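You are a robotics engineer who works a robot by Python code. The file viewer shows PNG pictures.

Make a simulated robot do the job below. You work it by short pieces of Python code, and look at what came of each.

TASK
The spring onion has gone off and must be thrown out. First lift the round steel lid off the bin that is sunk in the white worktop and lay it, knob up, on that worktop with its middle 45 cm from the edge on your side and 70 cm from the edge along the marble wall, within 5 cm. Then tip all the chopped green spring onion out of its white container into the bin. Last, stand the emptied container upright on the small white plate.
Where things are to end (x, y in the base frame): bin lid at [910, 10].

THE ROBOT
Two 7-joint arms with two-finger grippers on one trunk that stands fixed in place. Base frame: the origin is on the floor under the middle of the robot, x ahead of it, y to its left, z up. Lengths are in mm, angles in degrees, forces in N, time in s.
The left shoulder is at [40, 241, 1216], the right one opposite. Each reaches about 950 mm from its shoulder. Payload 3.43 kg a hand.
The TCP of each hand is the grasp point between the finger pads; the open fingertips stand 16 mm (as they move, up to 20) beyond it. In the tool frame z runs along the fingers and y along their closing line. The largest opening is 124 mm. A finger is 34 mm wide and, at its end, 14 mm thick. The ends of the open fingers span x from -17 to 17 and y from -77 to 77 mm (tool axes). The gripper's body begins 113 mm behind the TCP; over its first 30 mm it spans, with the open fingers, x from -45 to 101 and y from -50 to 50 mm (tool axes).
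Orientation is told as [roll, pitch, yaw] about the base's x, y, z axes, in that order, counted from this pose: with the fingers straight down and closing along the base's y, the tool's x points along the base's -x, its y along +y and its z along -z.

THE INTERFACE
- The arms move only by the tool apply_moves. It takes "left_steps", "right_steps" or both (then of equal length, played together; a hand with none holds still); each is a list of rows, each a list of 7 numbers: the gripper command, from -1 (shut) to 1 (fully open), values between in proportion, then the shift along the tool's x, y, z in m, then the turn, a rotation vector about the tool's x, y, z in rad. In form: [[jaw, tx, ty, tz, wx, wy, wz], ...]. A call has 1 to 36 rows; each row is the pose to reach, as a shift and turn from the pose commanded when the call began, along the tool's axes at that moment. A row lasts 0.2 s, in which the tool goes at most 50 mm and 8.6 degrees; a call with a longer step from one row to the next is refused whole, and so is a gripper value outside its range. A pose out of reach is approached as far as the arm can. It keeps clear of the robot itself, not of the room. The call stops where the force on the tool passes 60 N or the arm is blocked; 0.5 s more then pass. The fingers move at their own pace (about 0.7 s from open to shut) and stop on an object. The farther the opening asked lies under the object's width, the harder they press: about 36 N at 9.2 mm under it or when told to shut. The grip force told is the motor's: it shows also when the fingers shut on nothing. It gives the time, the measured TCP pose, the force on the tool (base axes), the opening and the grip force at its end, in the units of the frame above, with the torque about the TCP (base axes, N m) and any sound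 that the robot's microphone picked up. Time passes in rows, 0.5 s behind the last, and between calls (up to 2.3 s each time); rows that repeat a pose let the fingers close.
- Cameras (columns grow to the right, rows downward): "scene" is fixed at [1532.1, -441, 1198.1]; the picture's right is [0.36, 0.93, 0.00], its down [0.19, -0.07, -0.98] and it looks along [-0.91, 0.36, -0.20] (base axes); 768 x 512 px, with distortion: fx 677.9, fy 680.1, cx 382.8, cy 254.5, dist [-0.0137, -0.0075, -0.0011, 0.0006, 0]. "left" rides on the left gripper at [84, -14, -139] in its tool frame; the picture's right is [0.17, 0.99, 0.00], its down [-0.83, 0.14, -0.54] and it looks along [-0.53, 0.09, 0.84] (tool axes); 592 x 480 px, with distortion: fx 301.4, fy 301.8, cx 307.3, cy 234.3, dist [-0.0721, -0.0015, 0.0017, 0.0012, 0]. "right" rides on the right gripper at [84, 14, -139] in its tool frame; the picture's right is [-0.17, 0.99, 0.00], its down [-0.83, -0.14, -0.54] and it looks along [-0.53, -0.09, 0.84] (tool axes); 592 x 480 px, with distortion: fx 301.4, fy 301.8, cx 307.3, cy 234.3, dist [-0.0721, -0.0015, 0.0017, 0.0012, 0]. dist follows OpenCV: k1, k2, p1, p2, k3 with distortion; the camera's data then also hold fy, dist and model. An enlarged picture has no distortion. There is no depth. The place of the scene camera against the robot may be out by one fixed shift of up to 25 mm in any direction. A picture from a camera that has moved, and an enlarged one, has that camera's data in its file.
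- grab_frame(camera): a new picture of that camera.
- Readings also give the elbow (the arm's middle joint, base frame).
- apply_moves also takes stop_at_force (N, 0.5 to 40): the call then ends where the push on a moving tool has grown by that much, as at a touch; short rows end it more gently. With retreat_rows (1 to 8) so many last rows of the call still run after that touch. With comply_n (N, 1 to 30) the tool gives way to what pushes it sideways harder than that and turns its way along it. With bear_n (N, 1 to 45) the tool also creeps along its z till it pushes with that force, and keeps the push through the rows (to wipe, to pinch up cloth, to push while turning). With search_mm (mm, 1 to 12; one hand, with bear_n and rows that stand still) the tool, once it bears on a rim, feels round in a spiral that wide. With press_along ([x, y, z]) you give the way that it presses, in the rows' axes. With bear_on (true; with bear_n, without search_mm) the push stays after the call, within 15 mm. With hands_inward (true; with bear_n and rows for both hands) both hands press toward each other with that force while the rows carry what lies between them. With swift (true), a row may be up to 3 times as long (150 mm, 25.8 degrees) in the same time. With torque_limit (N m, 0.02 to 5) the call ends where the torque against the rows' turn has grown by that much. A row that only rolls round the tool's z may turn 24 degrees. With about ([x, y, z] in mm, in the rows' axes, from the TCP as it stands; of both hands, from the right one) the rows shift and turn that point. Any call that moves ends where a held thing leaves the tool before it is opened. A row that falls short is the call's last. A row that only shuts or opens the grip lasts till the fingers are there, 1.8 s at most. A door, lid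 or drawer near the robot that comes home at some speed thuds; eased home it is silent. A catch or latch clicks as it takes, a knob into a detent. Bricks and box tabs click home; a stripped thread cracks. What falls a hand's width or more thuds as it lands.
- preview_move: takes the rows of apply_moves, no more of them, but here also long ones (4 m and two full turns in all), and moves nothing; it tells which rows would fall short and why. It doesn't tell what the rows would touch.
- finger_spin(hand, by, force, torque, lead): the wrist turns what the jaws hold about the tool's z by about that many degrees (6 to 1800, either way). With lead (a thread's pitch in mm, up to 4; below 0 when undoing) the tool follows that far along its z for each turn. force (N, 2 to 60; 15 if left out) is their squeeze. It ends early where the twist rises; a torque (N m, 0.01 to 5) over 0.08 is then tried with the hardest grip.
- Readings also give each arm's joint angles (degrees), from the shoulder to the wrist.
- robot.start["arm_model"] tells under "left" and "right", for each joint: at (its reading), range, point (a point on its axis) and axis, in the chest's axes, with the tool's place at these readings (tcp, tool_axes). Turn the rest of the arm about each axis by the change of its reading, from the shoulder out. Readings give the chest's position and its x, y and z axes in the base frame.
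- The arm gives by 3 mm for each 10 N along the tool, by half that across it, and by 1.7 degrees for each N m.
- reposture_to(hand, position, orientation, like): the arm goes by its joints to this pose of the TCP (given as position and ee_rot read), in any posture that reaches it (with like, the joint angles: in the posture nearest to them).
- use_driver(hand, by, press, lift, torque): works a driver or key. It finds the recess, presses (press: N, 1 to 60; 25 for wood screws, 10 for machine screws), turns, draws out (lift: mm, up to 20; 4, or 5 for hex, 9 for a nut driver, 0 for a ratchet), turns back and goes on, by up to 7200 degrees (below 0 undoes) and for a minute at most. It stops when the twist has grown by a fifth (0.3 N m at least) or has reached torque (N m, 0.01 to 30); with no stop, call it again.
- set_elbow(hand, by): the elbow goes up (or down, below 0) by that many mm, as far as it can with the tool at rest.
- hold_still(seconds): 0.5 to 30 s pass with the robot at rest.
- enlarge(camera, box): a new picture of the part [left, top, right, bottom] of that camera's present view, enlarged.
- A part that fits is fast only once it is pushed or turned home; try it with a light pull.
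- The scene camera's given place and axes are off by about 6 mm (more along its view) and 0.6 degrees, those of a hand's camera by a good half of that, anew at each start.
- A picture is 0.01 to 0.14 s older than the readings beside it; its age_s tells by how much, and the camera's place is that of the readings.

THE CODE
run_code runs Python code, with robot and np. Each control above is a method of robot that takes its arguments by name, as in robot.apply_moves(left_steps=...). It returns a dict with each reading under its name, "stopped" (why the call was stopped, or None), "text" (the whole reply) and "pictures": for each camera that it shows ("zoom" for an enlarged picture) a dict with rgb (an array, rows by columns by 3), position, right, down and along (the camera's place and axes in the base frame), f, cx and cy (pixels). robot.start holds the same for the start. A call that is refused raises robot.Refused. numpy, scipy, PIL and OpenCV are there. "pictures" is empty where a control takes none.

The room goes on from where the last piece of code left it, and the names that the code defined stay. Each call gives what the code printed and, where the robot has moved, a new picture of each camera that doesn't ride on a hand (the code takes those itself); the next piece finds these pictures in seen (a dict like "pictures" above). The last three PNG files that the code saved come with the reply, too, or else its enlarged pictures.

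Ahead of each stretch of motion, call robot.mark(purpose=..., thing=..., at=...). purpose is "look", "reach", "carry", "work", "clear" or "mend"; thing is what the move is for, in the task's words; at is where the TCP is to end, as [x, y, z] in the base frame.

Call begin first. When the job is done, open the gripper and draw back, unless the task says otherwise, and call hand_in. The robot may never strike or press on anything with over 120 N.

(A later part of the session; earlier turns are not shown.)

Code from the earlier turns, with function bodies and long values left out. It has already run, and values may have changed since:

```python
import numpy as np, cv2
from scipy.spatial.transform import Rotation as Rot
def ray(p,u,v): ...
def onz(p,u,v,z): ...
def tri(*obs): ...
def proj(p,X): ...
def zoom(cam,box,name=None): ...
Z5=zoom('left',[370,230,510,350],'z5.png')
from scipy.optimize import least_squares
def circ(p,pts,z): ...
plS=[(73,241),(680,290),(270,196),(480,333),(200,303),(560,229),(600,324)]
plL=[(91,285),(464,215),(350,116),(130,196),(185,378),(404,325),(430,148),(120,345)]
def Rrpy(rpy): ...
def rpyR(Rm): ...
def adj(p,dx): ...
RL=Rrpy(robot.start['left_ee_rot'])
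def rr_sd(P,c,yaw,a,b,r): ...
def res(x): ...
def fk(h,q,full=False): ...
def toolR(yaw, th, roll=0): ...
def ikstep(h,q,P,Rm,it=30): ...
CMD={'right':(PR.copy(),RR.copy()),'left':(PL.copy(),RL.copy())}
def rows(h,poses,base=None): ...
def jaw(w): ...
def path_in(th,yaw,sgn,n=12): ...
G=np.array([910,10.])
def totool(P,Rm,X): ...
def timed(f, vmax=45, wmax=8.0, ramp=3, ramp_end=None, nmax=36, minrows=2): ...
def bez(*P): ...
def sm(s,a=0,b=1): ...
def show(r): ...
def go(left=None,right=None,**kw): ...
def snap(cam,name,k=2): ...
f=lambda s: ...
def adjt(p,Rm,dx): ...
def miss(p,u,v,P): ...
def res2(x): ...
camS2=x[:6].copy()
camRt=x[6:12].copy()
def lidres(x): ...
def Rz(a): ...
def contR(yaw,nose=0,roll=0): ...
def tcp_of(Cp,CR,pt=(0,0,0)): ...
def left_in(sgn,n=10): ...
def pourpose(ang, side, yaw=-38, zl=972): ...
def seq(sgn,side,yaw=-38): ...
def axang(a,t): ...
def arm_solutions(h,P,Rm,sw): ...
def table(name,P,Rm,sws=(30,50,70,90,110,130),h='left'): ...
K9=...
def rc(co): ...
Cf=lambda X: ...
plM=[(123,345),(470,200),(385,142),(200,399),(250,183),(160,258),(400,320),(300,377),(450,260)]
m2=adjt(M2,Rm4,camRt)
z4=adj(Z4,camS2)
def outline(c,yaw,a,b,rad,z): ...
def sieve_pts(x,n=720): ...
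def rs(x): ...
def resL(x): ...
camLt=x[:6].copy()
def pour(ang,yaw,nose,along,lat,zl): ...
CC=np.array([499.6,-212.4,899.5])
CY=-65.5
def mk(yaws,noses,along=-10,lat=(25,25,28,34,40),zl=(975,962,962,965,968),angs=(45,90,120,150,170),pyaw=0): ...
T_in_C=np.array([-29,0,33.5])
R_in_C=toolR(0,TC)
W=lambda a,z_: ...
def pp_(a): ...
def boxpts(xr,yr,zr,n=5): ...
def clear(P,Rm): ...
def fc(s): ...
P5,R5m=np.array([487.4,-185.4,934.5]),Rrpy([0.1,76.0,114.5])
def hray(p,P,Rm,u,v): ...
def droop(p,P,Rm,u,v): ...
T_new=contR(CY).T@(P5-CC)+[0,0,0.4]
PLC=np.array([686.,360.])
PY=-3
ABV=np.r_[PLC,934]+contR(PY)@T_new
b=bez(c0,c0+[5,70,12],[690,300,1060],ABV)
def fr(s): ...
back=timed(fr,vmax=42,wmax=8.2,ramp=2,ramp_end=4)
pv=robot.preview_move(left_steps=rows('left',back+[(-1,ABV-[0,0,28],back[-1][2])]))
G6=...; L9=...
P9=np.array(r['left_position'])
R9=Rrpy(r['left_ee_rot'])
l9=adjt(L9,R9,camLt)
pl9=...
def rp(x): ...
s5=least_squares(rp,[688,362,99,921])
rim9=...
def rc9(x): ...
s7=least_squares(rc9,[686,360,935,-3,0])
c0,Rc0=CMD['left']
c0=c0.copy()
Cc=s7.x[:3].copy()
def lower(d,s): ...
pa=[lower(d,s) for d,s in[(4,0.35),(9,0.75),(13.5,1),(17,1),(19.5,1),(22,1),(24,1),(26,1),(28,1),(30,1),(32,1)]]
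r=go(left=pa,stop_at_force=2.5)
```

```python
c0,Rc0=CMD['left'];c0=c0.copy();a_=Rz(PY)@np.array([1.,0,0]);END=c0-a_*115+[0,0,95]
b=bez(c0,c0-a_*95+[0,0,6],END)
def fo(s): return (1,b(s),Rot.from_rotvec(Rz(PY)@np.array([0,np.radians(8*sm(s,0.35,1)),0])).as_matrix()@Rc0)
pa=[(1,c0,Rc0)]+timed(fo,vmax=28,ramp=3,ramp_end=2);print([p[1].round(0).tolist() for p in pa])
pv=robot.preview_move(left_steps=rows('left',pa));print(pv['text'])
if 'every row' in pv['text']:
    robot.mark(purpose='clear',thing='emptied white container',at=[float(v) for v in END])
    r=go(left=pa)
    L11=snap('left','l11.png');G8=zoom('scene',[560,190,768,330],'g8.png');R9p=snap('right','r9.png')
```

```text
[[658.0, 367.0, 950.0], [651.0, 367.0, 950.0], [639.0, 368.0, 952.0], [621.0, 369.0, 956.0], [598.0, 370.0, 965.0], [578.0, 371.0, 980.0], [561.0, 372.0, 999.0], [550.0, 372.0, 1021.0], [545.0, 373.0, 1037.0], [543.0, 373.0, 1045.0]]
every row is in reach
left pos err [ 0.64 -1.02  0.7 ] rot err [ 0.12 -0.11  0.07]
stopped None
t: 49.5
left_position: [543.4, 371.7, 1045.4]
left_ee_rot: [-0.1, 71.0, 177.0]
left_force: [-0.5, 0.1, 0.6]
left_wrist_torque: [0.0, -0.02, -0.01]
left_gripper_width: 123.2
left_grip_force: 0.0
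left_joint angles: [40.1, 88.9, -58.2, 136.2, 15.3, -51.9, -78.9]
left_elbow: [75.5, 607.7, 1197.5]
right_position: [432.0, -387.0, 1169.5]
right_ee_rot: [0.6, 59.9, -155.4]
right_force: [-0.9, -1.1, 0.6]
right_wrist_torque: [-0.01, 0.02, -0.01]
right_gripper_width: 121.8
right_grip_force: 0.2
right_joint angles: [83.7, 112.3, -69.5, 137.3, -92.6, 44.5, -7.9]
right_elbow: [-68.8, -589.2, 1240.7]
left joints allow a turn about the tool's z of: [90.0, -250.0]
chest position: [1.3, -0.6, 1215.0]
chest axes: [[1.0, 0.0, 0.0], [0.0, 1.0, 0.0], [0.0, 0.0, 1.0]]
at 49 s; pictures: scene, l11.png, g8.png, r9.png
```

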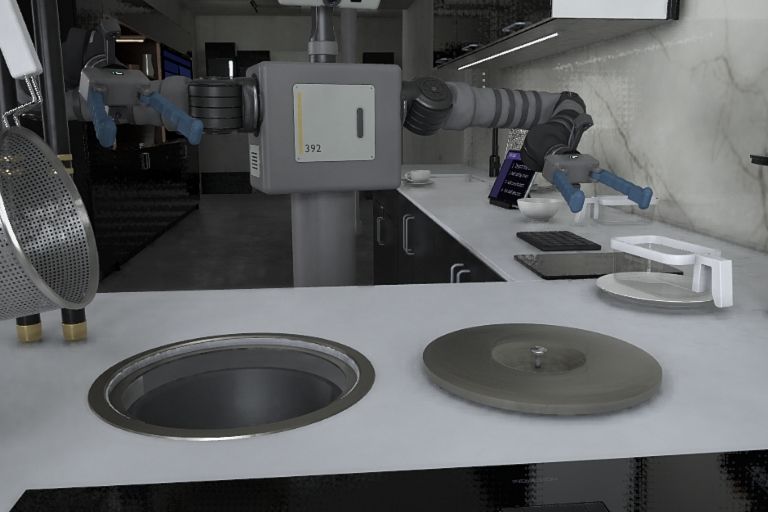

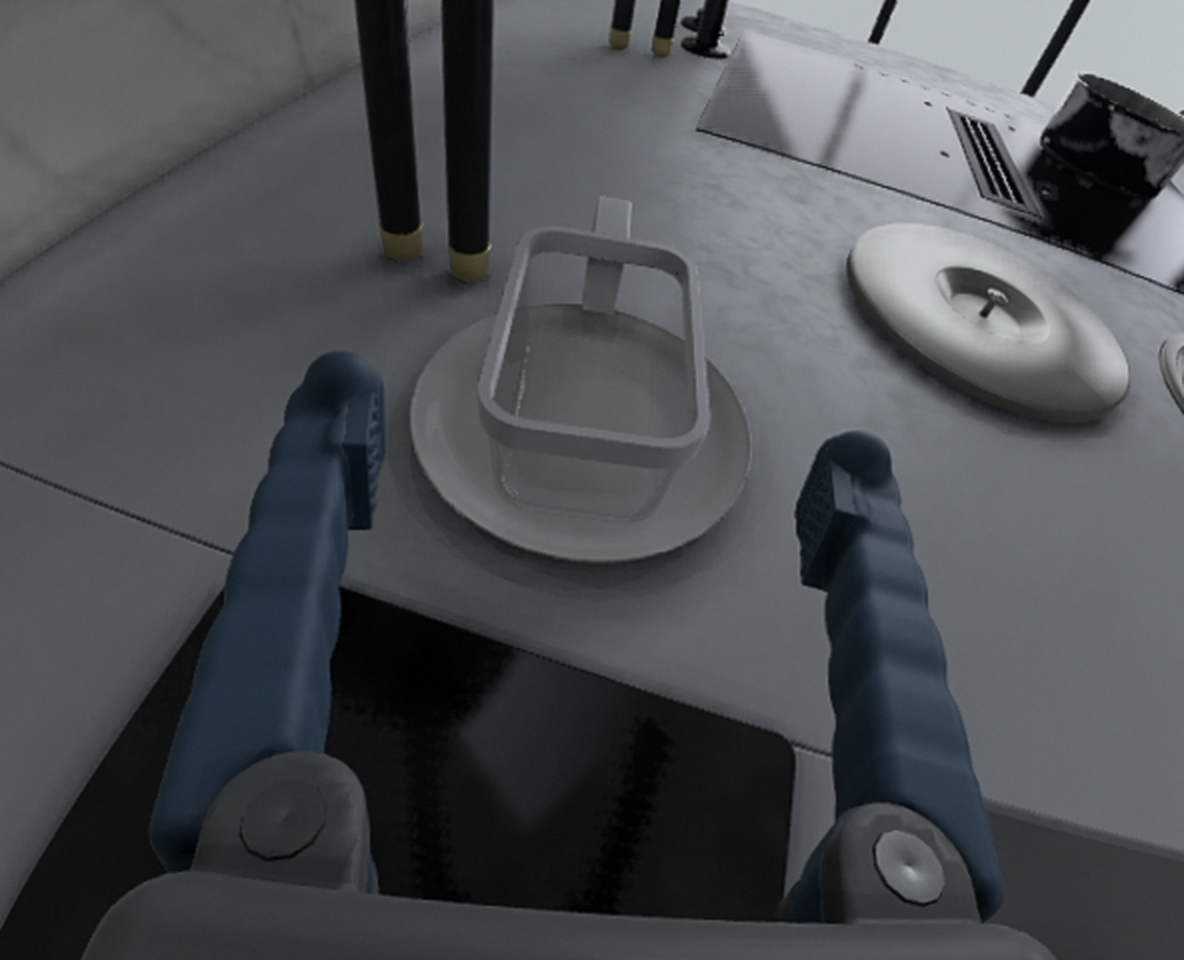

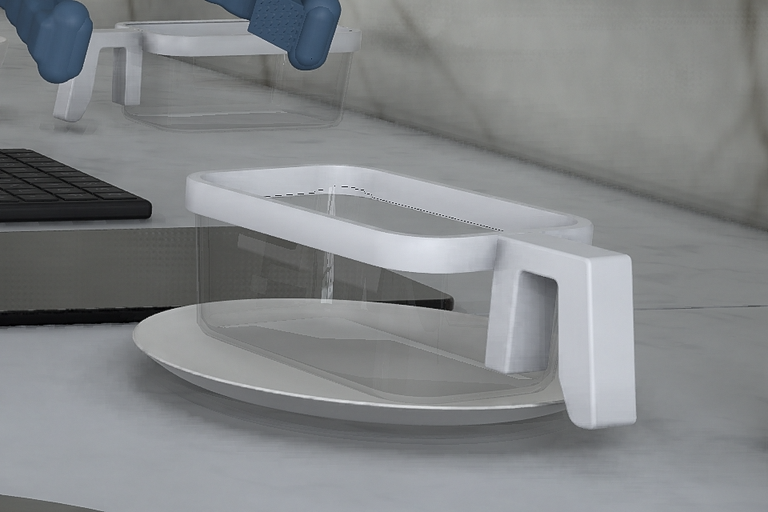

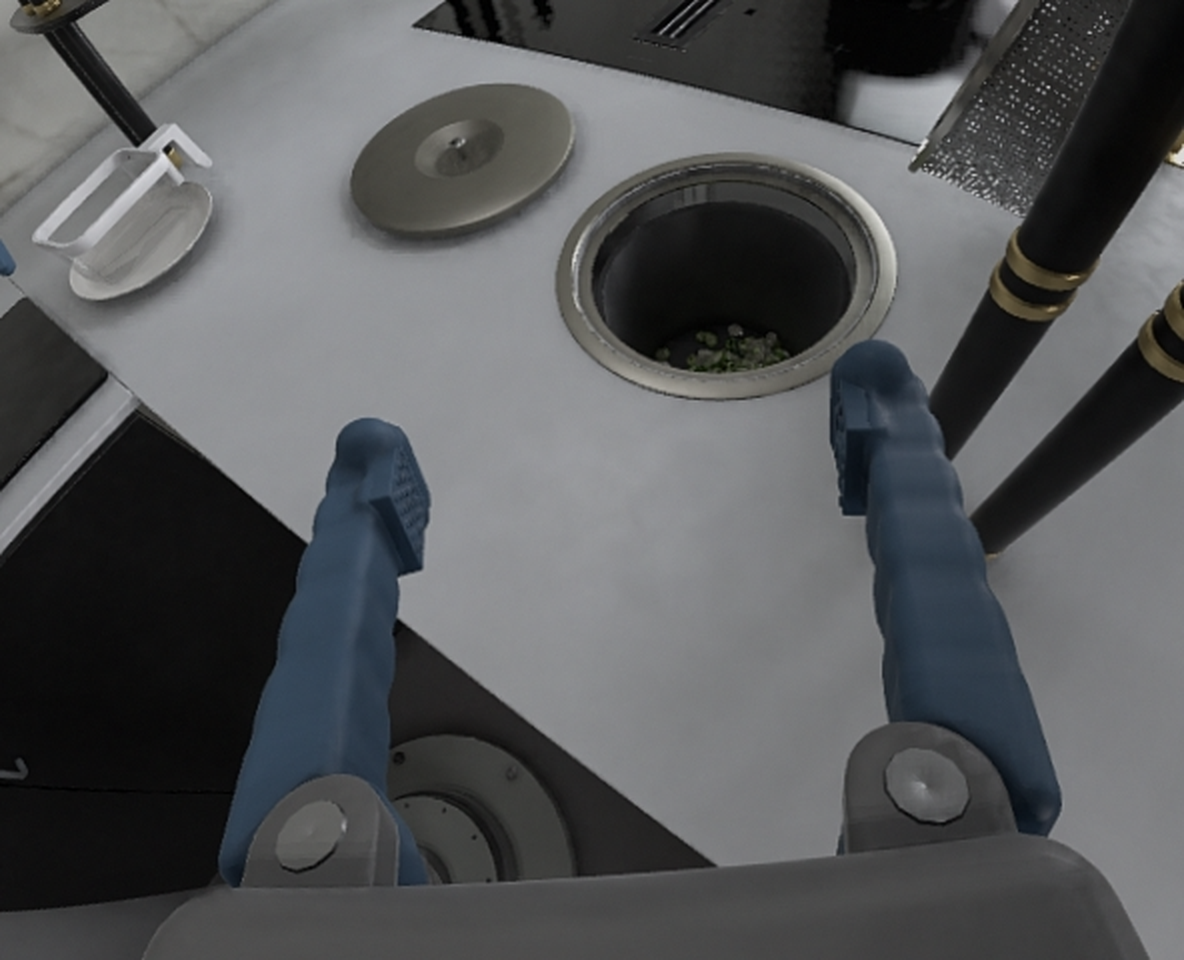

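```python
P11=np.array(r['left_position']);R11=Rrpy(r['left_ee_rot']);l11=adjt(L11,R11,camLt)
r9=adjt(R9p,Rrpy(r['right_ee_rot']),camRt)
kn,e=tri((adj(K9,camS2),336,171),(r9,459/2,143/2),(l11,997/2,296/2));print('knob',kn,e,'from goal',np.linalg.norm(kn[:2]-G).round(1))
def dist(A,B): 
    d=(B-A)[:2];d/=np.linalg.norm(d);v=kn[:2]-A[:2];return abs(d[0]*v[1]-d[1]*v[0])
print('near edge',dist(onz(r9,718/2,866/2,899.5),onz(r9,140/2,402/2,899.5)))
print('wall',dist(onz(l11,2/2,279/2,899.5),onz(l11,358/2,66/2,899.5)))
zoom('scene',[60,290,420,460],'end1.png');zoom('right',[260,60,470,220],'end2.png');_=zoom('left',[190,85,400,295],'end3.png')
```

```text
knob [886.8   0.  920.4] [2.6, 3.0, 1.0] from goal 25.3
near edge 430.171546860613
wall 710.485440200689
at 49 s; pictures: end1.png, end2.png, end3.png
```

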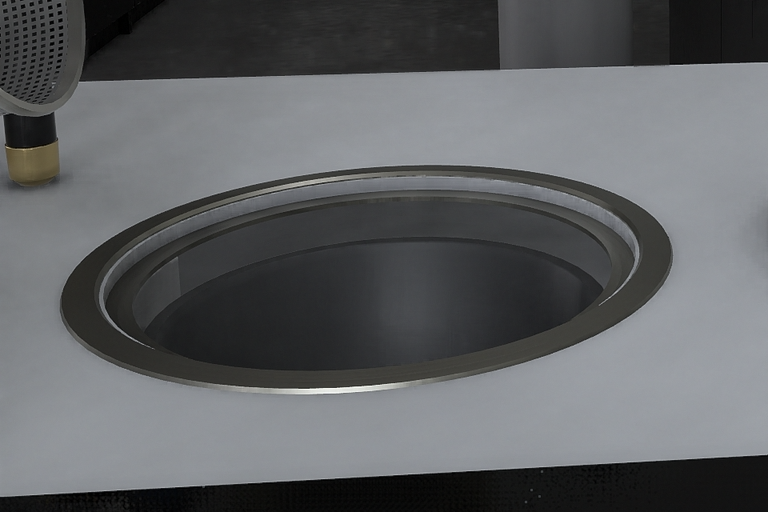

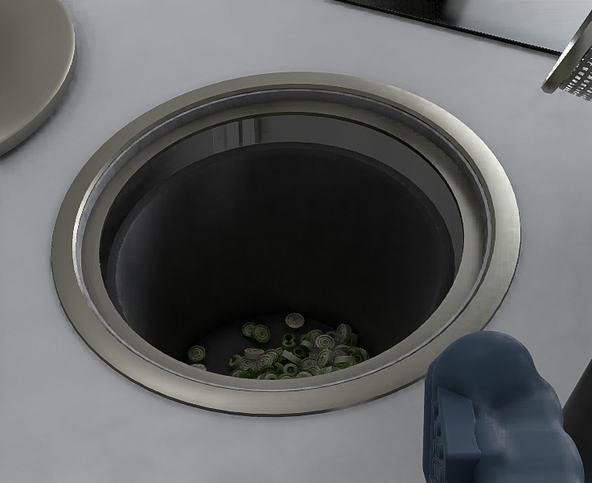

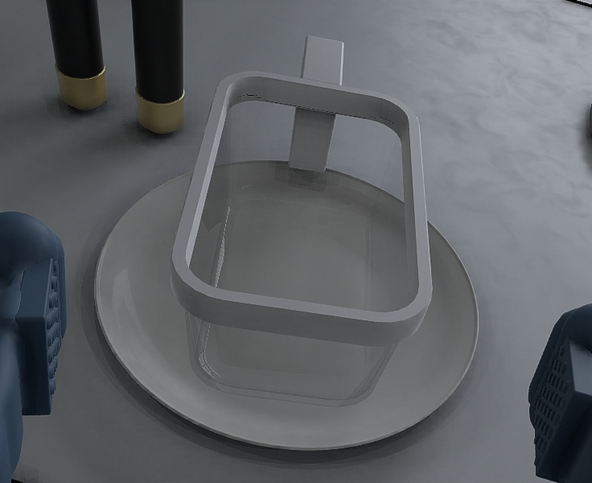

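Request:
hand_in()

```text
Handed in.
```

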